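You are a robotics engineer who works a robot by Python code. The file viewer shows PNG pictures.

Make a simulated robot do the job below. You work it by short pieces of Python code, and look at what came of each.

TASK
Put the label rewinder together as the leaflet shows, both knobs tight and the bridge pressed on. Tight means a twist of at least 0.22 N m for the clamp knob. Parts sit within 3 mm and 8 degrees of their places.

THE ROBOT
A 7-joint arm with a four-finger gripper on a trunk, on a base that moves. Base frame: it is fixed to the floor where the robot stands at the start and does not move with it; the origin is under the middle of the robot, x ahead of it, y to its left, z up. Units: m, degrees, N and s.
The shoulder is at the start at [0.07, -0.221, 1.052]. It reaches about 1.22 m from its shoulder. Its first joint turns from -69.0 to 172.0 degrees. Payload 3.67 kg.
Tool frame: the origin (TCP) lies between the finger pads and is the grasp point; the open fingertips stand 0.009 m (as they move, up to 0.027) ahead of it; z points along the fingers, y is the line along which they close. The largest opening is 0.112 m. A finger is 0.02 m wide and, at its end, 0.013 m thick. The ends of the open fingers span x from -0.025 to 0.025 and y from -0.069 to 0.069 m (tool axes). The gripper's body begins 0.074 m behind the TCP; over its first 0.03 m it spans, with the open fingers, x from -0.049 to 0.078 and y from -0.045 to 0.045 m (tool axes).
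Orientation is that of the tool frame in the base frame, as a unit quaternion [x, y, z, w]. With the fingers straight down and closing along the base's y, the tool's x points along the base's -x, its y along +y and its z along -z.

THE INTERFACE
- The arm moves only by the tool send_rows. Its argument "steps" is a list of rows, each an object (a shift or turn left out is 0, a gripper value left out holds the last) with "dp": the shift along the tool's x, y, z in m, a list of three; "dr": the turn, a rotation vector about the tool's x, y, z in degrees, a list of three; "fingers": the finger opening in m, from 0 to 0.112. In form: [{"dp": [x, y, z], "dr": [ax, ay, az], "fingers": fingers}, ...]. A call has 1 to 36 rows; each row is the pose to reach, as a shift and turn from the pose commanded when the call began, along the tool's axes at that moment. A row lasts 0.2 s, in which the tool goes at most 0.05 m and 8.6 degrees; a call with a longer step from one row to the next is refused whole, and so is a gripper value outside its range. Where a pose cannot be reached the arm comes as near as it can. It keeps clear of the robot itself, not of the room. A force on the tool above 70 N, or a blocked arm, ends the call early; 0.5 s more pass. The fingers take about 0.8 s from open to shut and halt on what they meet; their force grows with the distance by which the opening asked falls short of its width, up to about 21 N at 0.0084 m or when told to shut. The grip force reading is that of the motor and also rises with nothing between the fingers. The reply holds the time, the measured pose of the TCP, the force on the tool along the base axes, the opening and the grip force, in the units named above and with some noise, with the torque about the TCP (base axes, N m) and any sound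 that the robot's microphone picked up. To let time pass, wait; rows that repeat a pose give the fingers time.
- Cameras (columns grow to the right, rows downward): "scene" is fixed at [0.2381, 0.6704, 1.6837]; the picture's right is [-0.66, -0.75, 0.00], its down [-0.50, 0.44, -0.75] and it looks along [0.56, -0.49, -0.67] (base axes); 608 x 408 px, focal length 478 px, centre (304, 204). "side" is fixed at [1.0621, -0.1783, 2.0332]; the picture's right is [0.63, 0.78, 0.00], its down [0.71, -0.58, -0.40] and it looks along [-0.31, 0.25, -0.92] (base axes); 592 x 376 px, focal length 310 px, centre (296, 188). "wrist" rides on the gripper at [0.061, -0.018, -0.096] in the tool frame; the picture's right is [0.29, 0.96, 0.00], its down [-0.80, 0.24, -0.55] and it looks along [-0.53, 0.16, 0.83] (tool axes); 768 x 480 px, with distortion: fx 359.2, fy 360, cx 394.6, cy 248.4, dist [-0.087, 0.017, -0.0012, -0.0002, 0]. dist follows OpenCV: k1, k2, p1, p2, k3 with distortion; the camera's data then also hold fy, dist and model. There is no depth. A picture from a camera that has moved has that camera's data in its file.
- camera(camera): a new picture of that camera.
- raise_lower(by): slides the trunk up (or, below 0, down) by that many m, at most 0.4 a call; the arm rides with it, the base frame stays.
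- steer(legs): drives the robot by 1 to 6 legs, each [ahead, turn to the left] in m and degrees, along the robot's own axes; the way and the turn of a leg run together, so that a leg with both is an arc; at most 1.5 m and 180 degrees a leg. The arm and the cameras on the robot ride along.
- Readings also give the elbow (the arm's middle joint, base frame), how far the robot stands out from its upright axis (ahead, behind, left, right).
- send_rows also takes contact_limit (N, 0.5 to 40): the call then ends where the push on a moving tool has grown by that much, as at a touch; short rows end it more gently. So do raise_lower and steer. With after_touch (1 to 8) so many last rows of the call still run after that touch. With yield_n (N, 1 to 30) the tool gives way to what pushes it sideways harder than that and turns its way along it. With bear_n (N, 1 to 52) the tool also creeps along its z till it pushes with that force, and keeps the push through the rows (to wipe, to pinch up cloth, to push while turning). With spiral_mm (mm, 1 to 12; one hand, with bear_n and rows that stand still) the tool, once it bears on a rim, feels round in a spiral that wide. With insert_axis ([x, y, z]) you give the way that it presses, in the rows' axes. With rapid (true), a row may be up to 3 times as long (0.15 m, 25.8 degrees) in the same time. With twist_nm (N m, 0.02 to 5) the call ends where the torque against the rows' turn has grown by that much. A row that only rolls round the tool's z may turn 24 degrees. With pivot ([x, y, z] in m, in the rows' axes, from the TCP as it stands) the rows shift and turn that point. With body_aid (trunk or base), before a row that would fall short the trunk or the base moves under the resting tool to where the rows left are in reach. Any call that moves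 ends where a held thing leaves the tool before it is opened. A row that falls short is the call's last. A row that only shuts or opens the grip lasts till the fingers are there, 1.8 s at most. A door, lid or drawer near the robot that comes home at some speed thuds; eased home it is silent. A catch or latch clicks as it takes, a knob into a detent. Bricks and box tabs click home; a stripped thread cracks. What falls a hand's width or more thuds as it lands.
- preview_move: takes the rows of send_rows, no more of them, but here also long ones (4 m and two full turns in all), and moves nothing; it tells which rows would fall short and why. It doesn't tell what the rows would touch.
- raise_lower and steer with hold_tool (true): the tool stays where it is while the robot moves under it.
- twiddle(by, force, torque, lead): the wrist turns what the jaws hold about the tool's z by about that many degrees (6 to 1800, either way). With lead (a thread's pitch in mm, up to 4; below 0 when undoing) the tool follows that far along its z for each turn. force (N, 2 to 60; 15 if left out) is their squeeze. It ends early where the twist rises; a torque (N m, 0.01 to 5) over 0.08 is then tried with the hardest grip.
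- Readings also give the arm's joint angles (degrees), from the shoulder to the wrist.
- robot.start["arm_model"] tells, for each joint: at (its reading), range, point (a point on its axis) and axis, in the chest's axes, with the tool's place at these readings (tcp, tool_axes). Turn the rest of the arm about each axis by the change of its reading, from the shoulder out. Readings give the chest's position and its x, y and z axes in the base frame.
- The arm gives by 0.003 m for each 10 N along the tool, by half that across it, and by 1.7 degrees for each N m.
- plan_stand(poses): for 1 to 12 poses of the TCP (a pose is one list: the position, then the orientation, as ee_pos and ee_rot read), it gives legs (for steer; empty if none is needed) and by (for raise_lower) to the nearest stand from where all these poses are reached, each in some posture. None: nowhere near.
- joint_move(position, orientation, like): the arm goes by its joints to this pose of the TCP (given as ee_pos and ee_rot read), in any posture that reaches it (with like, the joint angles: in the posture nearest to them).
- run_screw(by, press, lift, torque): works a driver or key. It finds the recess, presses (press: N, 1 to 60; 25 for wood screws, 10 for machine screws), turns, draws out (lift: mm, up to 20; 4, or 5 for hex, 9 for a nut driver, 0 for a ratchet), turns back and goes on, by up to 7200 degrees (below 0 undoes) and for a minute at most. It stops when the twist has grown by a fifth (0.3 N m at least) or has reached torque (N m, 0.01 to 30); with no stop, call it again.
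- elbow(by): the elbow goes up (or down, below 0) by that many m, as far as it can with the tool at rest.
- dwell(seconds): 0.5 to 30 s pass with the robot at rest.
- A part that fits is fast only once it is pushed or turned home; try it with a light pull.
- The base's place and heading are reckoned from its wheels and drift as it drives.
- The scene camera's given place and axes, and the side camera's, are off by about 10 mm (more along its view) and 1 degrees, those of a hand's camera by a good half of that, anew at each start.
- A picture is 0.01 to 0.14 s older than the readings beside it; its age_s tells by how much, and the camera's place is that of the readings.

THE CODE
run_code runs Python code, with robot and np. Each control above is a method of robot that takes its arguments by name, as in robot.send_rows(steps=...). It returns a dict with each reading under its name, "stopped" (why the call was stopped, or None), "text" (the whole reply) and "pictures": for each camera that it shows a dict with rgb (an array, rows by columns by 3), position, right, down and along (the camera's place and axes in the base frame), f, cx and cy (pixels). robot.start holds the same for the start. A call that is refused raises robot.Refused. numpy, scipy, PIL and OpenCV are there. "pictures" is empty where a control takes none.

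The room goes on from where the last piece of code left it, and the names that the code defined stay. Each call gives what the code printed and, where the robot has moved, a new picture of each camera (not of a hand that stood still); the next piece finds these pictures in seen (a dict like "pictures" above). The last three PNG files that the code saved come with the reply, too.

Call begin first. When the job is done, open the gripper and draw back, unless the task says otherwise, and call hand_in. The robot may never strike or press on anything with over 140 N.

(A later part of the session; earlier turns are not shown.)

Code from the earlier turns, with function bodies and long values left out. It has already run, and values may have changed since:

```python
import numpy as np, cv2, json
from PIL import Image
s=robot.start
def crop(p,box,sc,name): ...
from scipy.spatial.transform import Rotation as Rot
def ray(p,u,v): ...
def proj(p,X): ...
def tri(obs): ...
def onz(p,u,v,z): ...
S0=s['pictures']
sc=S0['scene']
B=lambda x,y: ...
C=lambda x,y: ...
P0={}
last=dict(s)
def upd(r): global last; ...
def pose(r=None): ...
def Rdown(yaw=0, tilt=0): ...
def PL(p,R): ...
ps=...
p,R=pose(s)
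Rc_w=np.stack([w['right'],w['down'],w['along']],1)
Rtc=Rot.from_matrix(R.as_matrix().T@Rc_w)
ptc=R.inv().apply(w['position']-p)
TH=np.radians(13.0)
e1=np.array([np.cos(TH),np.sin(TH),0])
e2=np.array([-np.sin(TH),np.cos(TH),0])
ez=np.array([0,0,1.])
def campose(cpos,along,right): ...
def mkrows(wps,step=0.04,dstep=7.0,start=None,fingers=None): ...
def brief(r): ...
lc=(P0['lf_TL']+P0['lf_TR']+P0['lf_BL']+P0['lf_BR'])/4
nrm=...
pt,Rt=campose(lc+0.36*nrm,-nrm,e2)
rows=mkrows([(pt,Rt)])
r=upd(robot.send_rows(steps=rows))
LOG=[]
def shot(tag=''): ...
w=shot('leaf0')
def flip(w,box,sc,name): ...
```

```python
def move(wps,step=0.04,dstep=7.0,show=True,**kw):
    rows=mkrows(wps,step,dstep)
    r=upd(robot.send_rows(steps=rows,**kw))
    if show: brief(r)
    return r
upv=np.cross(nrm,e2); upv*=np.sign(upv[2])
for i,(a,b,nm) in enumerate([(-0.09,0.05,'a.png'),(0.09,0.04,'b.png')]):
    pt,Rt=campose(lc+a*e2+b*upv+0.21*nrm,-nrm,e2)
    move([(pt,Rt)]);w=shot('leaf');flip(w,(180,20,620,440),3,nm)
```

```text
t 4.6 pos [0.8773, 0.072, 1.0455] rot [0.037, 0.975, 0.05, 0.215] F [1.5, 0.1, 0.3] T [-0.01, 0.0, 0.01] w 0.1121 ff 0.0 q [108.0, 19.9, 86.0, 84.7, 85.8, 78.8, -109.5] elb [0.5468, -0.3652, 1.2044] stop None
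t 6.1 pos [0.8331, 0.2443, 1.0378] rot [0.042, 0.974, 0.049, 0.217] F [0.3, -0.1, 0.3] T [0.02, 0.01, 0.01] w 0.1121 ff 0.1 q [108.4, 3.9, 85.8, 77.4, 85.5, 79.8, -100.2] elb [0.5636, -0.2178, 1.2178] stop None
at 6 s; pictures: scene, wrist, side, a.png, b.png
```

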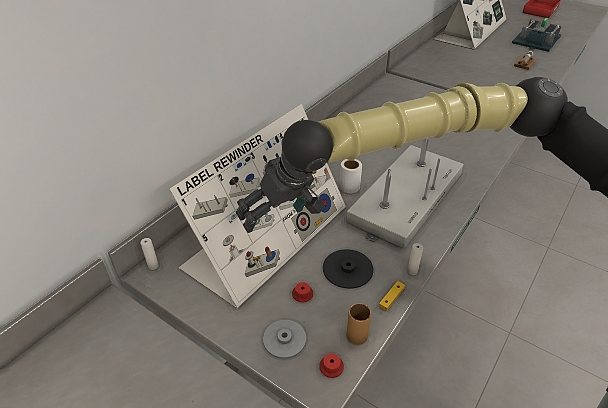

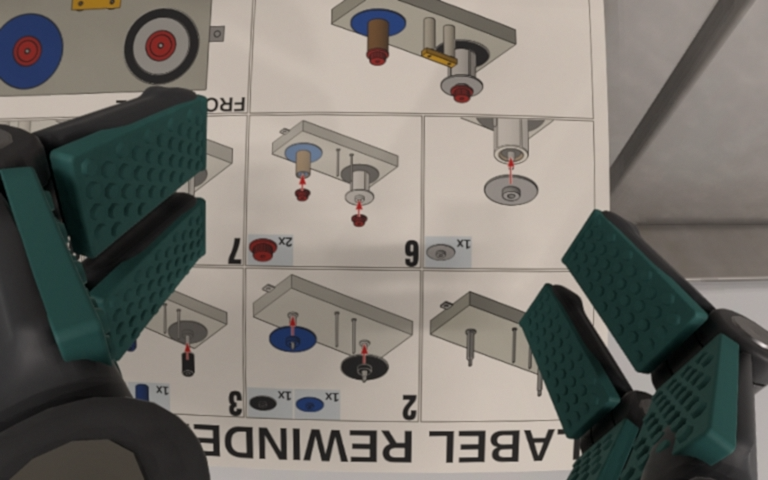

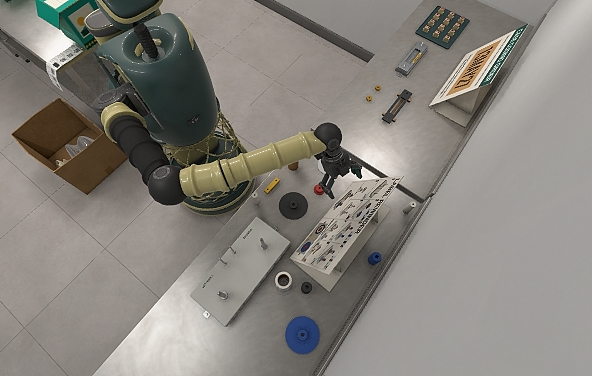

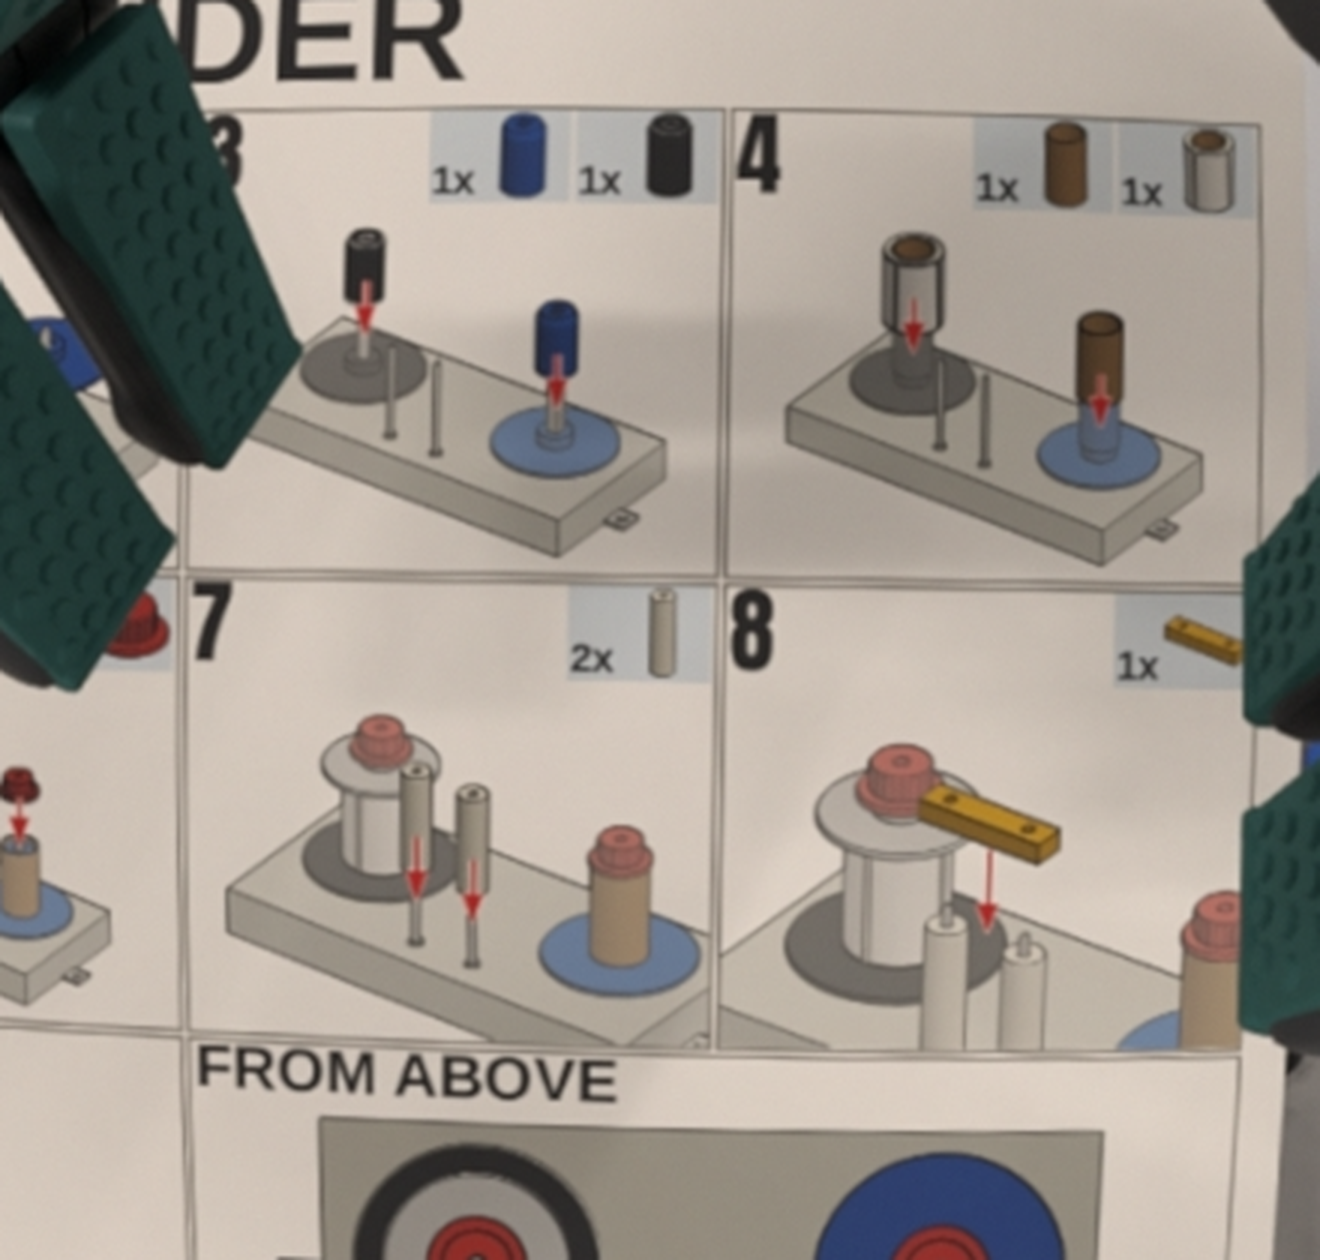

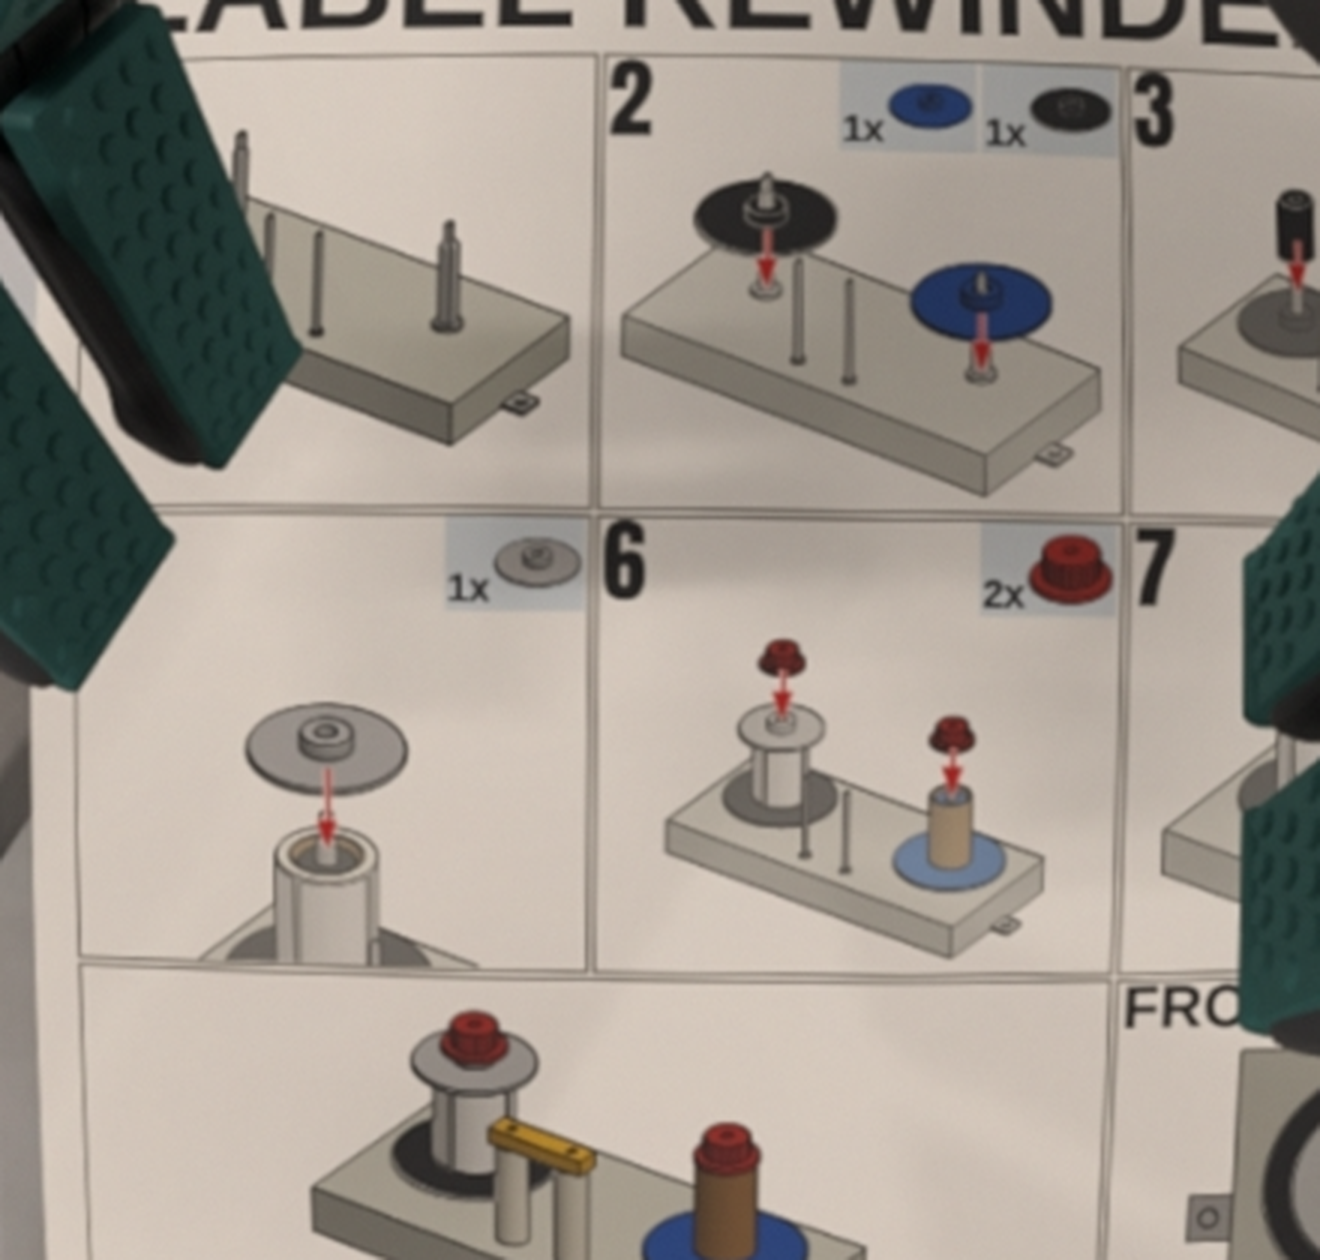

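```python
AM=s['arm_model'];q0=np.array(AM['at']);AP=np.array(AM['point']);AA=np.array(AM['axis']);AA/=np.linalg.norm(AA,axis=1)[:,None];QR=np.array(AM['range'])
T0p=np.array(AM['tcp']);T0R=Rot.from_matrix(np.array(AM['tool_axes']).T).as_matrix()
def fk(q,chest=np.zeros(3),head=0):
    Rm=Rot.from_euler('z',head,degrees=True).as_matrix();t=np.array(chest,float);pts=[];ax=[]
    for i in range(7):
        pts.append(Rm@AP[i]+t);ax.append(Rm@AA[i])
        Ri=cv2.Rodrigues(AA[i]*np.radians(q[i]-q0[i]))[0]
        t=t+Rm@(AP[i]-Ri@AP[i]);Rm=Rm@Ri
    return Rm@T0p+t,Rm@T0R,np.array(pts),np.array(ax)
pp,RR,pts_,_=fk(last['joint angles'],last['chest position']);print(pp,last['ee_pos'],pts_)
def ik(p,R,qi,chest,head,elb=None,it=80):
    q=np.array(qi,float);Rm=R.as_matrix()
    for k in range(it):
        pp,RR,pts,ax=fk(q,chest,head)
        e=np.r_[p-pp,0.3*Rot.from_matrix(Rm@RR.T).as_rotvec()]
        J=np.vstack([np.cross(ax,pp-pts).T,0.3*ax.T])
        Ji=J.T@np.linalg.inv(J@J.T+1e-4*np.eye(6));dq=Ji@e
        if elb is not None and k<it-10:
            g=np.zeros(7);g[:3]=np.cross(ax[:3],pts[3]-pts[:3])[:,2]
            dq+=(np.eye(7)-Ji@J)@g*elb
        dq*=min(1,0.3/np.abs(dq).max())
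        q=np.clip(q+np.degrees(dq),QR[:,0]+3,QR[:,1]-3)
    return q,np.linalg.norm(e),pts
def segdist(a,b,c,d,n=40):
    A=a+np.linspace(0,1,n)[:,None]*(b-a);Bq=c+np.linspace(0,1,n)[:,None]*(d-c)
    return np.linalg.norm(A[:,None]-Bq[None],axis=2).min()
tg={'bluehub':[1.081,0.192,0.87],'roller2':[1.028,0.441,0.885],'bluefl':[1.11,-0.185,0.835],'blackhub':[1.0,-0.076,0.87],'sp2':[0.839,-0.319,1.0],'sp1':[0.789,-0.10,1.05],'knobA':[0.56,0.30,0.84],'roller1':[0.613,-0.01,0.885],'roller1up':[0.613,-0.01,1.05],'pin':[0.74,-0.2,1.05]}
for (bx,by,hd,cz) in [(0.15,0.15,45,1.35),(0.16,0.12,30,1.35),(0.18,0.10,25,1.38),(0.2,0.05,20,1.38)]:
    print('stand',bx,by,hd,cz,'d',bx*e1[0]+by*e1[1])
    for k,t in tg.items():
        q,e,pts=ik(np.array(t),Rdown(13),[100,10,85,80,85,80,-90],[bx,by,cz],hd,elb=0.1)
        print('  ',k,np.round(q),round(e,4),'elb',pts[3],'leafclear',round(segdist(pts[4],pts[5],P0['lf_TL'],P0['lf_TR']),3))
```

```text
[0.8328 0.2436 1.0371] [0.8331, 0.2443, 1.0378] [[ 0.0699 -0.1376  1.0526]
 [ 0.0699 -0.2229  1.0526]
 [ 0.2176 -0.2335  1.1018]
 [ 0.5653 -0.2219  1.2147]
 [ 0.6432 -0.0854  1.2297]
 [ 0.7385  0.2268  1.2368]
 [ 0.7619  0.231   1.1872]]
stand 0.15 0.15 45 1.35 d 0.17989816786936505
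   bluehub [ 101.   67.   43.   86.   99.   54. -134.] 0.0 elb [ 0.8488 -0.1263  1.3682] leafclear 0.075
   roller2 [ 101.   42.   39.   79.  111.   50. -122.] 0.0 elb [0.8721 0.0944 1.4021] leafclear 0.088
   bluefl [  83.   91.   60.   75.  102.   54. -169.] 0.0 elb [ 0.7352 -0.3143  1.3297] leafclear 0.188
   blackhub [  74.   98.   74.   99.   87.   58. -146.] 0.0 elb [ 0.6992 -0.3496  1.3493] leafclear 0.064
   sp2 [  48.  129.   86.  113.  104.   46. -169.] 0.011 elb [ 0.5    -0.417   1.5491] leafclear 0.381
   sp1 [  40.  126.  105.  134.   92.   52. -137.] 0.0 elb [ 0.5456 -0.3913  1.5677] leafclear 0.314
   knobA [103.  31.  25. 137.  47.  44. -31.] 0.0 elb [0.8547 0.1765 1.4216] leafclear 0.285
   roller1 [ 55. 107.  69. 141.  45.  55. -95.] 0.0729 elb [ 0.6412 -0.3899  1.4064] leafclear 0.371
   roller1up [  35.  132.  106.  141.   75.   48. -110.] 0.2128 elb [ 0.5219 -0.3722  1.6184] leafclear 0.366
   pin [  34.  137.   96.  134.   98.   38. -153.] 0.0 elb [ 0.4884 -0.3641  1.6478] leafclear 0.388
stand 0.16 0.12 30 1.35 d 0.18289333688690143
   bluehub [ 100.   40.   39.   78.  111.   50. -136.] 0.0 elb [ 0.8467 -0.1016  1.3927] leafclear 0.078
   roller2 [  96.   18.   44.   66.  118.   54. -127.] 0.0 elb [0.8355 0.0923 1.377 ] leafclear 0.084
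   bluefl [  94.   69.   46.   74.  105.   53. -164.] 0.0 elb [ 0.754  -0.3416  1.3403] leafclear 0.188
   blackhub [ 102.   73.   45.   97.   89.   56. -140.] 0.0 elb [ 0.731  -0.3713  1.3603] leafclear 0.064
   sp2 [  56.  112.   97.  116.   90.   63. -158.] 0.0 elb [ 0.4678 -0.5313  1.4428] leafclear 0.381
   sp1 [  81.   99.   87.  133.   83.   80. -129.] 0.0 elb [ 0.5506 -0.5097  1.3557] leafclear 0.314
   knobA [107.   6.  28. 129.  58.  34. -33.] 0.0 elb [0.7865 0.1864 1.4709] leafclear 0.33
   roller1 [ 91.  83.  44. 141.  50.  66. -92.] 0.046 elb [ 0.6636 -0.4376  1.3249] leafclear 0.379
   roller1up [  84.   97.   79.  141.   75.   83. -103.] 0.1509 elb [ 0.5706 -0.4999  1.3455] leafclear 0.347
   pin [  54.  115.  104.  136.   86.   67. -140.] 0.0 elb [ 0.4491 -0.5316  1.4644] leafclear 0.388
stand 0.18 0.1 25 1.38 d 0.19788171709572883
   bluehub [  96.   31.   40.   75.  113.   48. -135.] 0.0 elb [ 0.857  -0.0977  1.4041] leafclear 0.08
   roller2 [  92.   10.   46.   60.  118.   54. -128.] 0.0 elb [0.8324 0.0907 1.3726] leafclear 0.084
   bluefl [  93.   60.   43.   73.  107.   48. -161.] 0.0 elb [ 0.7792 -0.3468  1.3667] leafclear 0.189
   blackhub [ 103.   60.   36.   96.   93.   47. -136.] 0.0 elb [ 0.7743 -0.3527  1.4144] leafclear 0.064
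   sp2 [  67.  104.   89.  118.   84.   67. -153.] 0.0 elb [ 0.4777 -0.5719  1.4146] leafclear 0.381
   sp1 [  95.   90.   70.  133.   79.   79. -124.] 0.0 elb [ 0.5897 -0.527   1.3706] leafclear 0.314
   knobA [105.  -4.  29. 124.  60.  32. -31.] 0.0 elb [0.7735 0.1955 1.4802] leafclear 0.337
   roller1 [102.  59.  25. 141.  45.  55. -74.] 0.0169 elb [ 0.7754 -0.352   1.4042] leafclear 0.376
   roller1up [105.  82.  52. 141.  70.  78. -94.] 0.1425 elb [ 0.6459 -0.491   1.3848] leafclear 0.347
   pin [  69.  105.   92.  137.   80.   73. -134.] 0.0 elb [ 0.4725 -0.5732  1.4161] leafclear 0.388
stand 0.2 0.05 20 1.38 d 0.2061215656742403
   bluehub [  95.   20.   41.   71.  115.   49. -134.] 0.0 elb [ 0.8618 -0.1092  1.3965] leafclear 0.08
   roller2 [  88.   -1.   50.   50.  117.   59. -129.] 0.0 elb [0.8163 0.0768 1.3397] leafclear 0.079
   bluefl [  94.   50.   41.   76.  108.   47. -156.] 0.0 elb [ 0.8045 -0.3736  1.3773] leafclear 0.189
   blackhub [ 104.   46.   32.   96.   98.   42. -131.] 0.0 elb [ 0.8131 -0.3471  1.4427] leafclear 0.064
   sp2 [  82.   96.   77.  121.   80.   72. -146.] 0.0 elb [ 0.5041 -0.6294  1.3741] leafclear 0.381
   sp1 [ 116.   73.   45.  134.   82.   71. -114.] 0.0 elb [ 0.6684 -0.5364  1.4353] leafclear 0.314
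   knobA [107. -17.  31. 118.  71.  27. -36.] 0.0 elb [0.7338 0.1885 1.4964] leafclear 0.356
   roller1 [104.  34.  23. 141.  44.  47. -55.] 0.0 elb [ 0.8442 -0.2507  1.4535] leafclear 0.355
   roller1up [128.  44.  26. 141.  71.  51. -73.] 0.1368 elb [ 0.7644 -0.3531  1.5921] leafclear 0.361
   pin [  90.   93.   74.  139.   77.   79. -125.] 0.0 elb [ 0.5279 -0.6209  1.3697] leafclear 0.388
at 6 s; pictures: none, as the robot has not moved
```

```python
move([([0.72,0.2,1.12],Rdown(0,10)),([0.62,-0.22,1.13],Rdown(0))])
r=upd(robot.raise_lower(by=0.22));brief(r)
r=upd(robot.steer(legs=[[0,49],[0.2,0],[0,-19]]));print(r['text'])
```

```text
t 10.3 pos [0.6183, -0.2155, 1.1312] rot [0.0, 1.0, -0.003, 0.0] F [-0.2, 0.4, 0.8] T [-0.01, 0.0, 0.0] w 0.1121 ff 0.1 q [121.4, 52.0, 86.6, 111.4, 116.0, 102.9, -118.2] elb [0.3664, -0.6065, 1.2359] stop None
t 13.8 pos [0.6171, -0.2168, 1.3506] rot [0.0, 1.0, -0.003, 0.0] F [0.2, -1.0, -0.6] T [0.01, 0.0, -0.02] w 0.1121 ff 0.0 q [121.9, 52.0, 86.1, 111.4, 116.2, 102.7, -118.3] elb [0.3688, -0.6091, 1.4525] stop None
time: 19.2
ee_pos: [0.7775, 0.2711, 1.3523]
ee_rot: [-0.257, 0.966, -0.001, 0.001]
ft_force: [0.9, -0.2, -0.1]
wrist_torque: [-0.04, 0.0, -0.01]
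gripper_width: 0.1121
finger_force: 0.1
joint angles: [121.9, 52.0, 86.1, 111.4, 116.2, 102.6, -118.4]
elbow: [0.7529, -0.1948, 1.4551]
trunk travel left (down, up): [-0.72, 0.12]
robot x, y, heading: [0.1361, 0.1519, 29.9]
stands out: [0.677, 0.28, 0.3, 0.692]
chest position: [0.134, 0.1516, 1.2731]
chest axes: [[0.8681, 0.4964, -0.0002], [-0.4964, 0.8681, 0.0002], [0.0003, -0.0001, 1.0]]
at 19 s; pictures: scene, wrist, side
```

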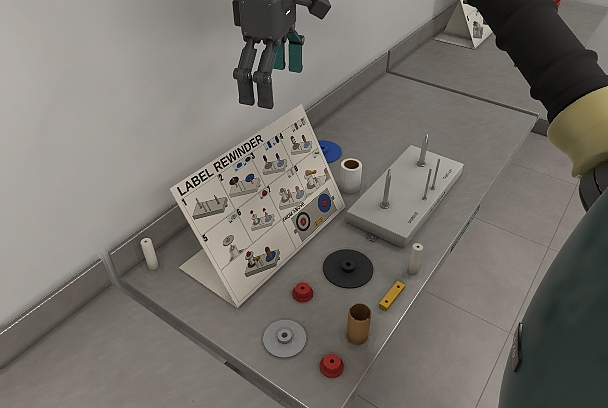

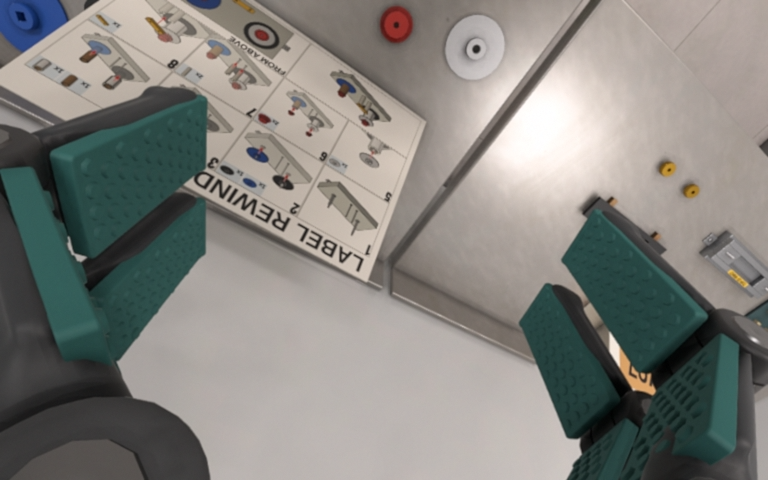

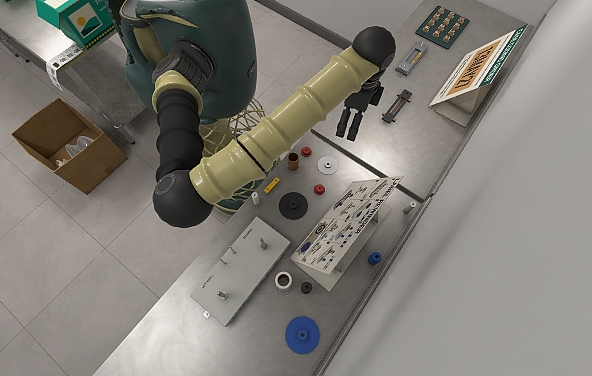

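```python
import time
def lookpose(T,L,R):
    al=(R*Rtc).apply([0,0,1]);c=np.array(T)-L*al
    return c-R.apply(ptc),R
def sheet(ims,name,cols=2,sc=1.0):
    ims=[cv2.resize(i,None,fx=sc,fy=sc,interpolation=cv2.INTER_CUBIC) if sc!=1 else i for i in ims]
    h=max(i.shape[0] for i in ims);w=max(i.shape[1] for i in ims);rows=(len(ims)+cols-1)//cols
    o=np.zeros((rows*h,cols*w,3),np.uint8)
    for k,i in enumerate(ims): o[k//cols*h:k//cols*h+i.shape[0],k%cols*w:k%cols*w+i.shape[1]]=i
    Image.fromarray(o).save(name)
T=np.array([0.82,-0.21,0.88])
move([([0.72,-0.2,1.25],Rdown(0))])
t0=time.time()
CAL=[]
for yaw in [0,-45,-90,-135]:
    wp=lookpose(T,0.30,Rdown(yaw))
    rows=mkrows([wp]);pv=robot.preview_move(steps=rows)['text'];print(yaw,wp[0],pv)
    if 'every row' not in pv: break
    move([wp]);upd(robot.dwell(seconds=0.5));CAL.append(shot('cal'))
print(time.time()-t0)
sheet([c['rgb'] for c in CAL],'a.png')
for i in range(4):
    w=shot();print(w['position'],w['along'],w['right'])
for i in range(4):
    r=robot.dwell(seconds=0.5);print(r['ee_pos'],r['ee_rot'],r['ft_force'],r['wrist_torque'])
```

```text
t 24.1 pos [0.7171, -0.2017, 1.2511] rot [-0.002, 1.0, 0.0, 0.001] F [0.1, -0.4, 0.0] T [0.02, -0.02, 0.0] w 0.1121 ff 0.0 q [95.6, 112.1, 112.4, 129.6, 106.6, 112.3, -130.1] elb [0.407, -0.5175, 1.2795] stop None
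0 [ 0.7229 -0.2414  1.0335] every row is in reach
t 26.5 pos [0.7233, -0.2409, 1.0339] rot [0.003, 1.0, 0.0, -0.001] F [0.9, -0.8, -0.4] T [0.0, -0.02, -0.01] w 0.1121 ff 0.1 q [85.0, 120.2, 88.4, 131.2, 88.0, 84.1, -138.8] elb [0.3366, -0.5256, 1.3092] stop None
-45 [ 0.7292 -0.1636  1.0335] every row is in reach
t 29.3 pos [0.7313, -0.1631, 1.032] rot [0.385, 0.923, -0.001, 0.0] F [-0.2, -0.5, 0.7] T [0.03, 0.0, -0.02] w 0.1121 ff 0.0 q [86.9, 112.4, 86.7, 134.5, 86.6, 84.9, -82.9] elb [0.4054, -0.5154, 1.2989] stop None
-90 [ 0.7886 -0.1129  1.0335] every row is in reach
t 31.6 pos [0.7878, -0.1134, 1.0337] rot [0.705, 0.709, -0.001, -0.003] F [-0.1, -0.1, 0.1] T [-0.01, -0.01, -0.02] w 0.1121 ff 0.1 q [89.4, 102.7, 85.4, 129.1, 87.1, 86.0, -34.0] elb [0.4913, -0.4921, 1.2936] stop None
-135 [ 0.8664 -0.1192  1.0335] every row is in reach
t 34.6 pos [0.8669, -0.1176, 1.0336] rot [0.924, 0.383, 0.002, -0.001] F [0.7, 1.2, -0.7] T [0.01, -0.03, -0.02] w 0.1121 ff 0.1 q [91.7, 97.1, 83.9, 118.8, 87.6, 86.1, 6.5] elb [0.5369, -0.4717, 1.2865] stop None
16.19009757041931
[ 0.8968 -0.0629  1.1298] [-0.2607 -0.4858 -0.8342] [ 0.8806 -0.4737  0.0006]
[ 0.8968 -0.0629  1.1298] [-0.2607 -0.4858 -0.8342] [ 0.8806 -0.4737  0.0006]
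[ 0.8968 -0.0629  1.1298] [-0.2607 -0.4858 -0.8342] [ 0.8806 -0.4737  0.0006]
[ 0.8968 -0.0629  1.1298] [-0.2607 -0.4858 -0.8342] [ 0.8806 -0.4737  0.0006]
[0.8666, -0.1177, 1.034] [0.924, 0.383, 0.002, -0.001] [-0.7, -0.2, -0.1] [-0.01, -0.01, -0.02]
[0.8666, -0.1177, 1.034] [0.924, 0.383, 0.002, -0.001] [-0.6, -0.2, 0.3] [-0.01, 0.02, 0.01]
[0.8666, -0.1177, 1.034] [0.924, 0.383, 0.002, -0.001] [-0.3, -0.7, -0.3] [-0.01, -0.01, 0.02]
[0.8666, -0.1177, 1.034] [0.924, 0.383, 0.002, -0.001] [0.4, 0.8, 0.6] [0.02, 0.01, -0.01]
at 37 s; pictures: scene, wrist, side, a.png
```

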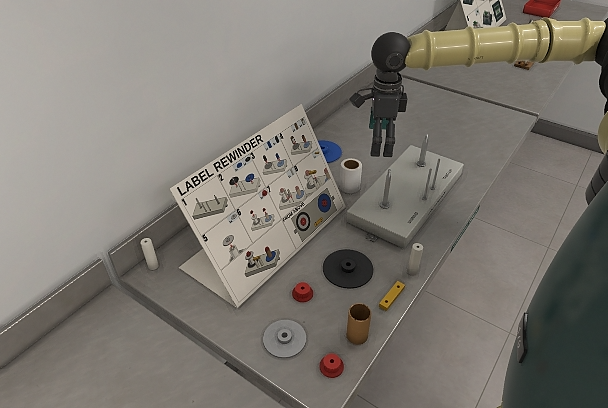

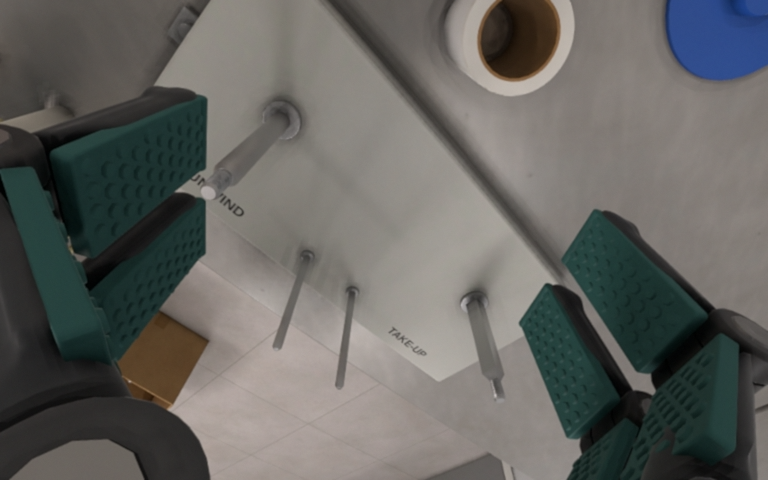

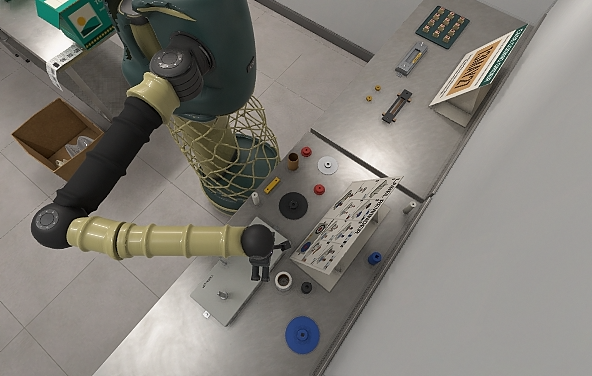

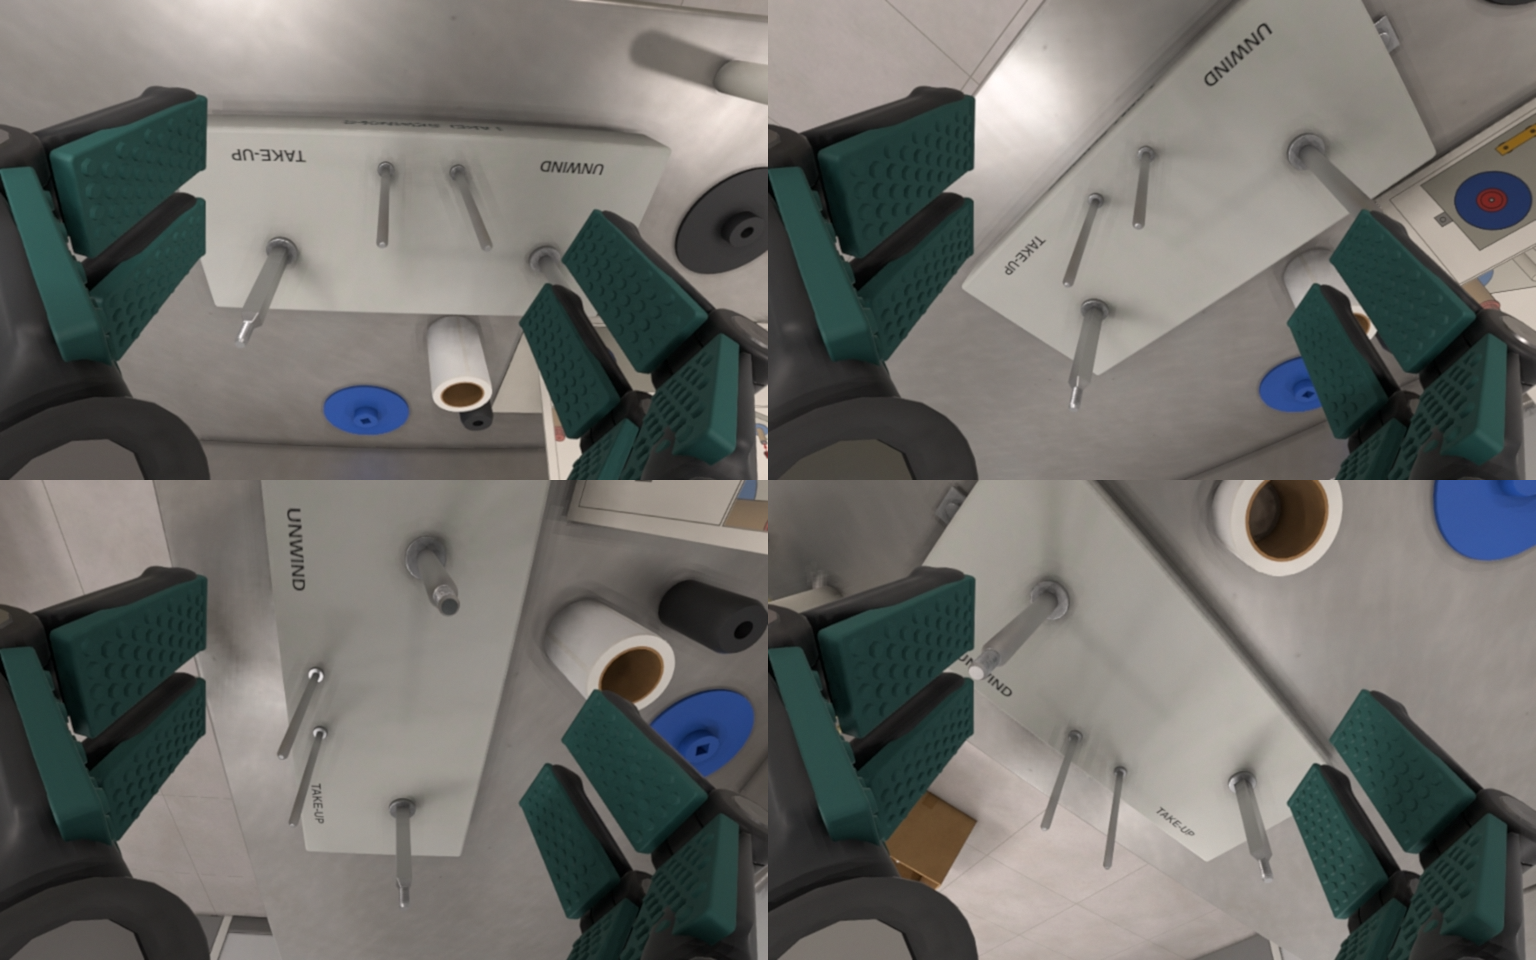

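```python
last=r
def overlay(p,pts,box,scl,col=(255,0,0),lines=None):
    im=cv2.resize(p['rgb'][box[1]:box[3],box[0]:box[2]],None,fx=scl,fy=scl,interpolation=cv2.INTER_CUBIC)
    f=lambda X:((proj(p,X)+0.5-np.array(box[:2]))*scl-0.5)
    if pts is not None and len(pts):
        for u in f(np.array(pts)): cv2.circle(im,(int(round(u[0])),int(round(u[1]))),2,col,-1)
    for L in (lines or []):
        cv2.polylines(im,[np.round(f(np.array(L))*16).astype(np.int32)],False,(0,255,0),1,cv2.LINE_AA,4)
    return im
p,R=pose()
def tl(a): return p+R.apply(np.array(a,float))
lines=[tl([[0,0,0.03],[0,0,-0.25]])]+[tl([[-0.05,-0.05,z],[0.08,-0.05,z],[0.08,0.05,z],[-0.05,0.05,z],[-0.05,-0.05,z]]) for z in(-0.074,-0.15)]
a=overlay(seen['scene'],tl([[0,0,0],ptc,[0,0,-0.2215]]),(330,20,450,170),7,lines=lines)
b=overlay(seen['scene'],None,(330,20,450,170),7)
sheet([a,b],'a.png')
```

```text
at 37 s; pictures: a.png
```

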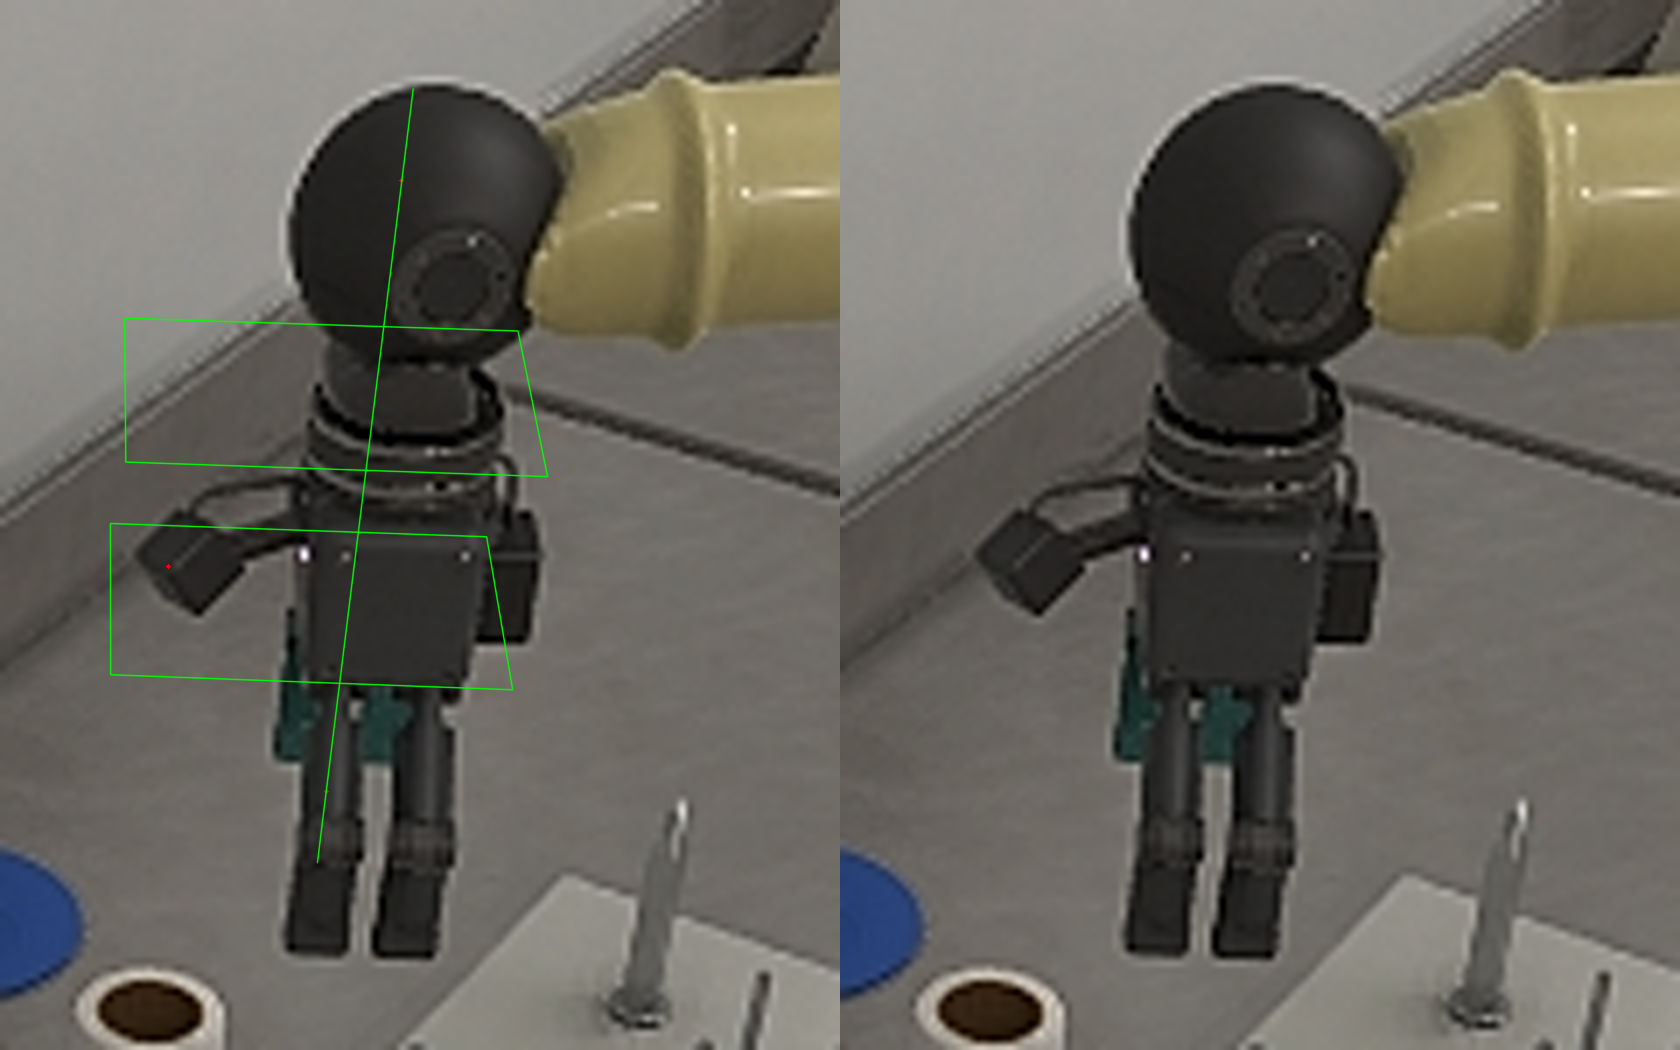

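```python
def go(wps,show=True,check=True,**kw):
    st={k:kw.pop(k) for k in('step','dstep') if k in kw}
    rows=mkrows(wps,**st)
    if check:
        pv=robot.preview_move(steps=rows)['text']
        if 'every row is in reach' not in pv: raise Exception(pv)
    r=upd(robot.send_rows(steps=rows,**kw))
    if show: brief(r)
    if r['stopped'] and not kw: raise Exception('stopped '+str(r['stopped']))
    return r
def snap(tag=''):
    upd(robot.dwell(seconds=0.5));w=shot(tag);w['ee_pos']=last['ee_pos'];w['ee_rot']=last['ee_rot'];w['w']=last['gripper_width'];return w
n0=len(CAL)
for T,L,R in [([0.83,-0.22,0.88],0.33,Rdown(-180)),([0.85,-0.25,0.88],0.33,Rdown(-225)),([0.97,-0.17,0.87],0.33,Rdown(-270)),([0.97,-0.2,0.87],0.35,Rdown(-225,-25)),([0.95,-0.2,0.87],0.36,Rdown(-135,-32)),([1.0,-0.18,0.86],0.36,Rdown(-45,-20))]:
    wp=lookpose(T,L,R);print(wp[0],wp[0]@e1,wp[0]@e2, 'cam',(wp[0]+R.apply(ptc))@np.stack([e1,e2,ez],1),'wrist',(wp[0]+R.apply([0,0,-0.2215]))@np.stack([e1,e2,ez],1))
for k in('lf_TL','lf_TR','lf_BL','lf_BR'):print(k,P0[k]@np.stack([e1,e2,ez],1))
```

```text
[ 0.943  -0.1837  1.0585] 0.877502830104142 -0.3911144515013371 cam [ 0.9422 -0.3882  1.1543] wrist [ 0.8775 -0.3911  1.28  ]
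[ 0.9556 -0.3042  1.0585] 0.8626429041227105 -0.5113866370011337 cam [ 0.9105 -0.555   1.1543] wrist [ 0.8626 -0.5114  1.28  ]
[ 1.0063 -0.283   1.0485] 0.9168536214600436 -0.5021103420150861 cam [ 0.9198 -0.5668  1.1443] wrist [ 0.9169 -0.5021  1.27  ]
[ 1.0189 -0.1929  1.0991] 0.9493762847883226 -0.4172026233756304 cam [ 0.9726 -0.4215  1.2123] wrist [ 0.8998 -0.3378  1.2998]
[ 0.922  -0.1698  1.1108] 0.8601490656822872 -0.3728261324853337 cam [ 0.8527 -0.3569  1.2252] wrist [ 0.7606 -0.435   1.2987]
[ 0.9344 -0.1726  1.0952] 0.8716114492668237 -0.3784154107924605 cam [ 0.8432 -0.3658  1.2067] wrist [ 0.9118 -0.4427  1.3034]
lf_TL [1.0087 0.1693 1.0863]
lf_TR [ 0.9956 -0.2483  1.082 ]
lf_BL [0.8552 0.1724 0.8278]
lf_BR [ 0.8437 -0.2452  0.8236]
at 37 s; pictures: none, as the robot has not moved
```

```python
for T,L,R in [([0.83,-0.22,0.88],0.33,Rdown(-180)),([0.85,-0.25,0.88],0.33,Rdown(-225)),([0.97,-0.17,0.87],0.33,Rdown(-270)),([0.97,-0.2,0.87],0.35,Rdown(-225,-25)),([0.95,-0.2,0.87],0.36,Rdown(-135,-32)),([1.0,-0.18,0.86],0.36,Rdown(-45,-20))]:
    go([lookpose(T,L,R)]);CAL.append(snap('cal'))
sheet([c['rgb'] for c in CAL[4:]],'a.png')
```

```text
t 39.6 pos [0.9451, -0.1838, 1.06] rot [1.0, -0.001, 0.001, 0.001] F [0.7, -0.6, 0.0] T [0.01, 0.0, 0.02] w 0.1121 ff 0.0 q [95.4, 95.3, 84.6, 107.5, 88.7, 90.3, 42.1] elb [0.5523, -0.461, 1.2895] stop None
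t 42.7 pos [0.9551, -0.3054, 1.0557] rot [0.923, -0.384, -0.001, 0.002] F [0.0, -0.4, -0.3] T [0.02, 0.01, 0.01] w 0.1121 ff 0.0 q [97.3, 101.2, 84.2, 101.4, 87.4, 91.9, 75.2] elb [0.5074, -0.4863, 1.2797] stop None
t 45.1 pos [1.0065, -0.2822, 1.049] rot [0.708, -0.706, -0.001, 0.0] F [-0.3, -0.2, -0.1] T [-0.02, 0.01, -0.02] w 0.1121 ff 0.1 q [98.8, 95.2, 81.3, 94.8, 88.0, 90.1, 119.3] elb [0.556, -0.4614, 1.2855] stop None
t 48.5 pos [1.0219, -0.2024, 1.0934] rot [0.901, -0.375, 0.2, 0.082] F [-0.4, 0.2, 0.9] T [-0.02, -0.03, 0.04] w 0.1121 ff 0.0 q [100.1, 91.1, 80.6, 106.5, 64.6, 90.8, 90.1] elb [0.587, -0.4427, 1.2882] stop None
t 52.9 pos [0.9192, -0.1623, 1.1141] rot [0.888, 0.37, 0.253, -0.107] F [0.0, -0.4, 0.3] T [-0.02, 0.01, 0.03] w 0.1121 ff 0.1 q [106.0, 109.8, 80.1, 118.2, 91.5, 65.4, -7.4] elb [0.4357, -0.5088, 1.2508] stop None
t 56.5 pos [0.935, -0.1754, 1.096] rot [0.377, 0.91, 0.067, -0.159] F [0.0, 0.3, 0.0] T [-0.01, 0.06, 0.01] w 0.1121 ff 0.0 q [109.1, 94.2, 74.7, 99.5, 108.1, 96.9, -97.9] elb [0.566, -0.4597, 1.2847] stop None
at 57 s; pictures: scene, wrist, side, a.png
```

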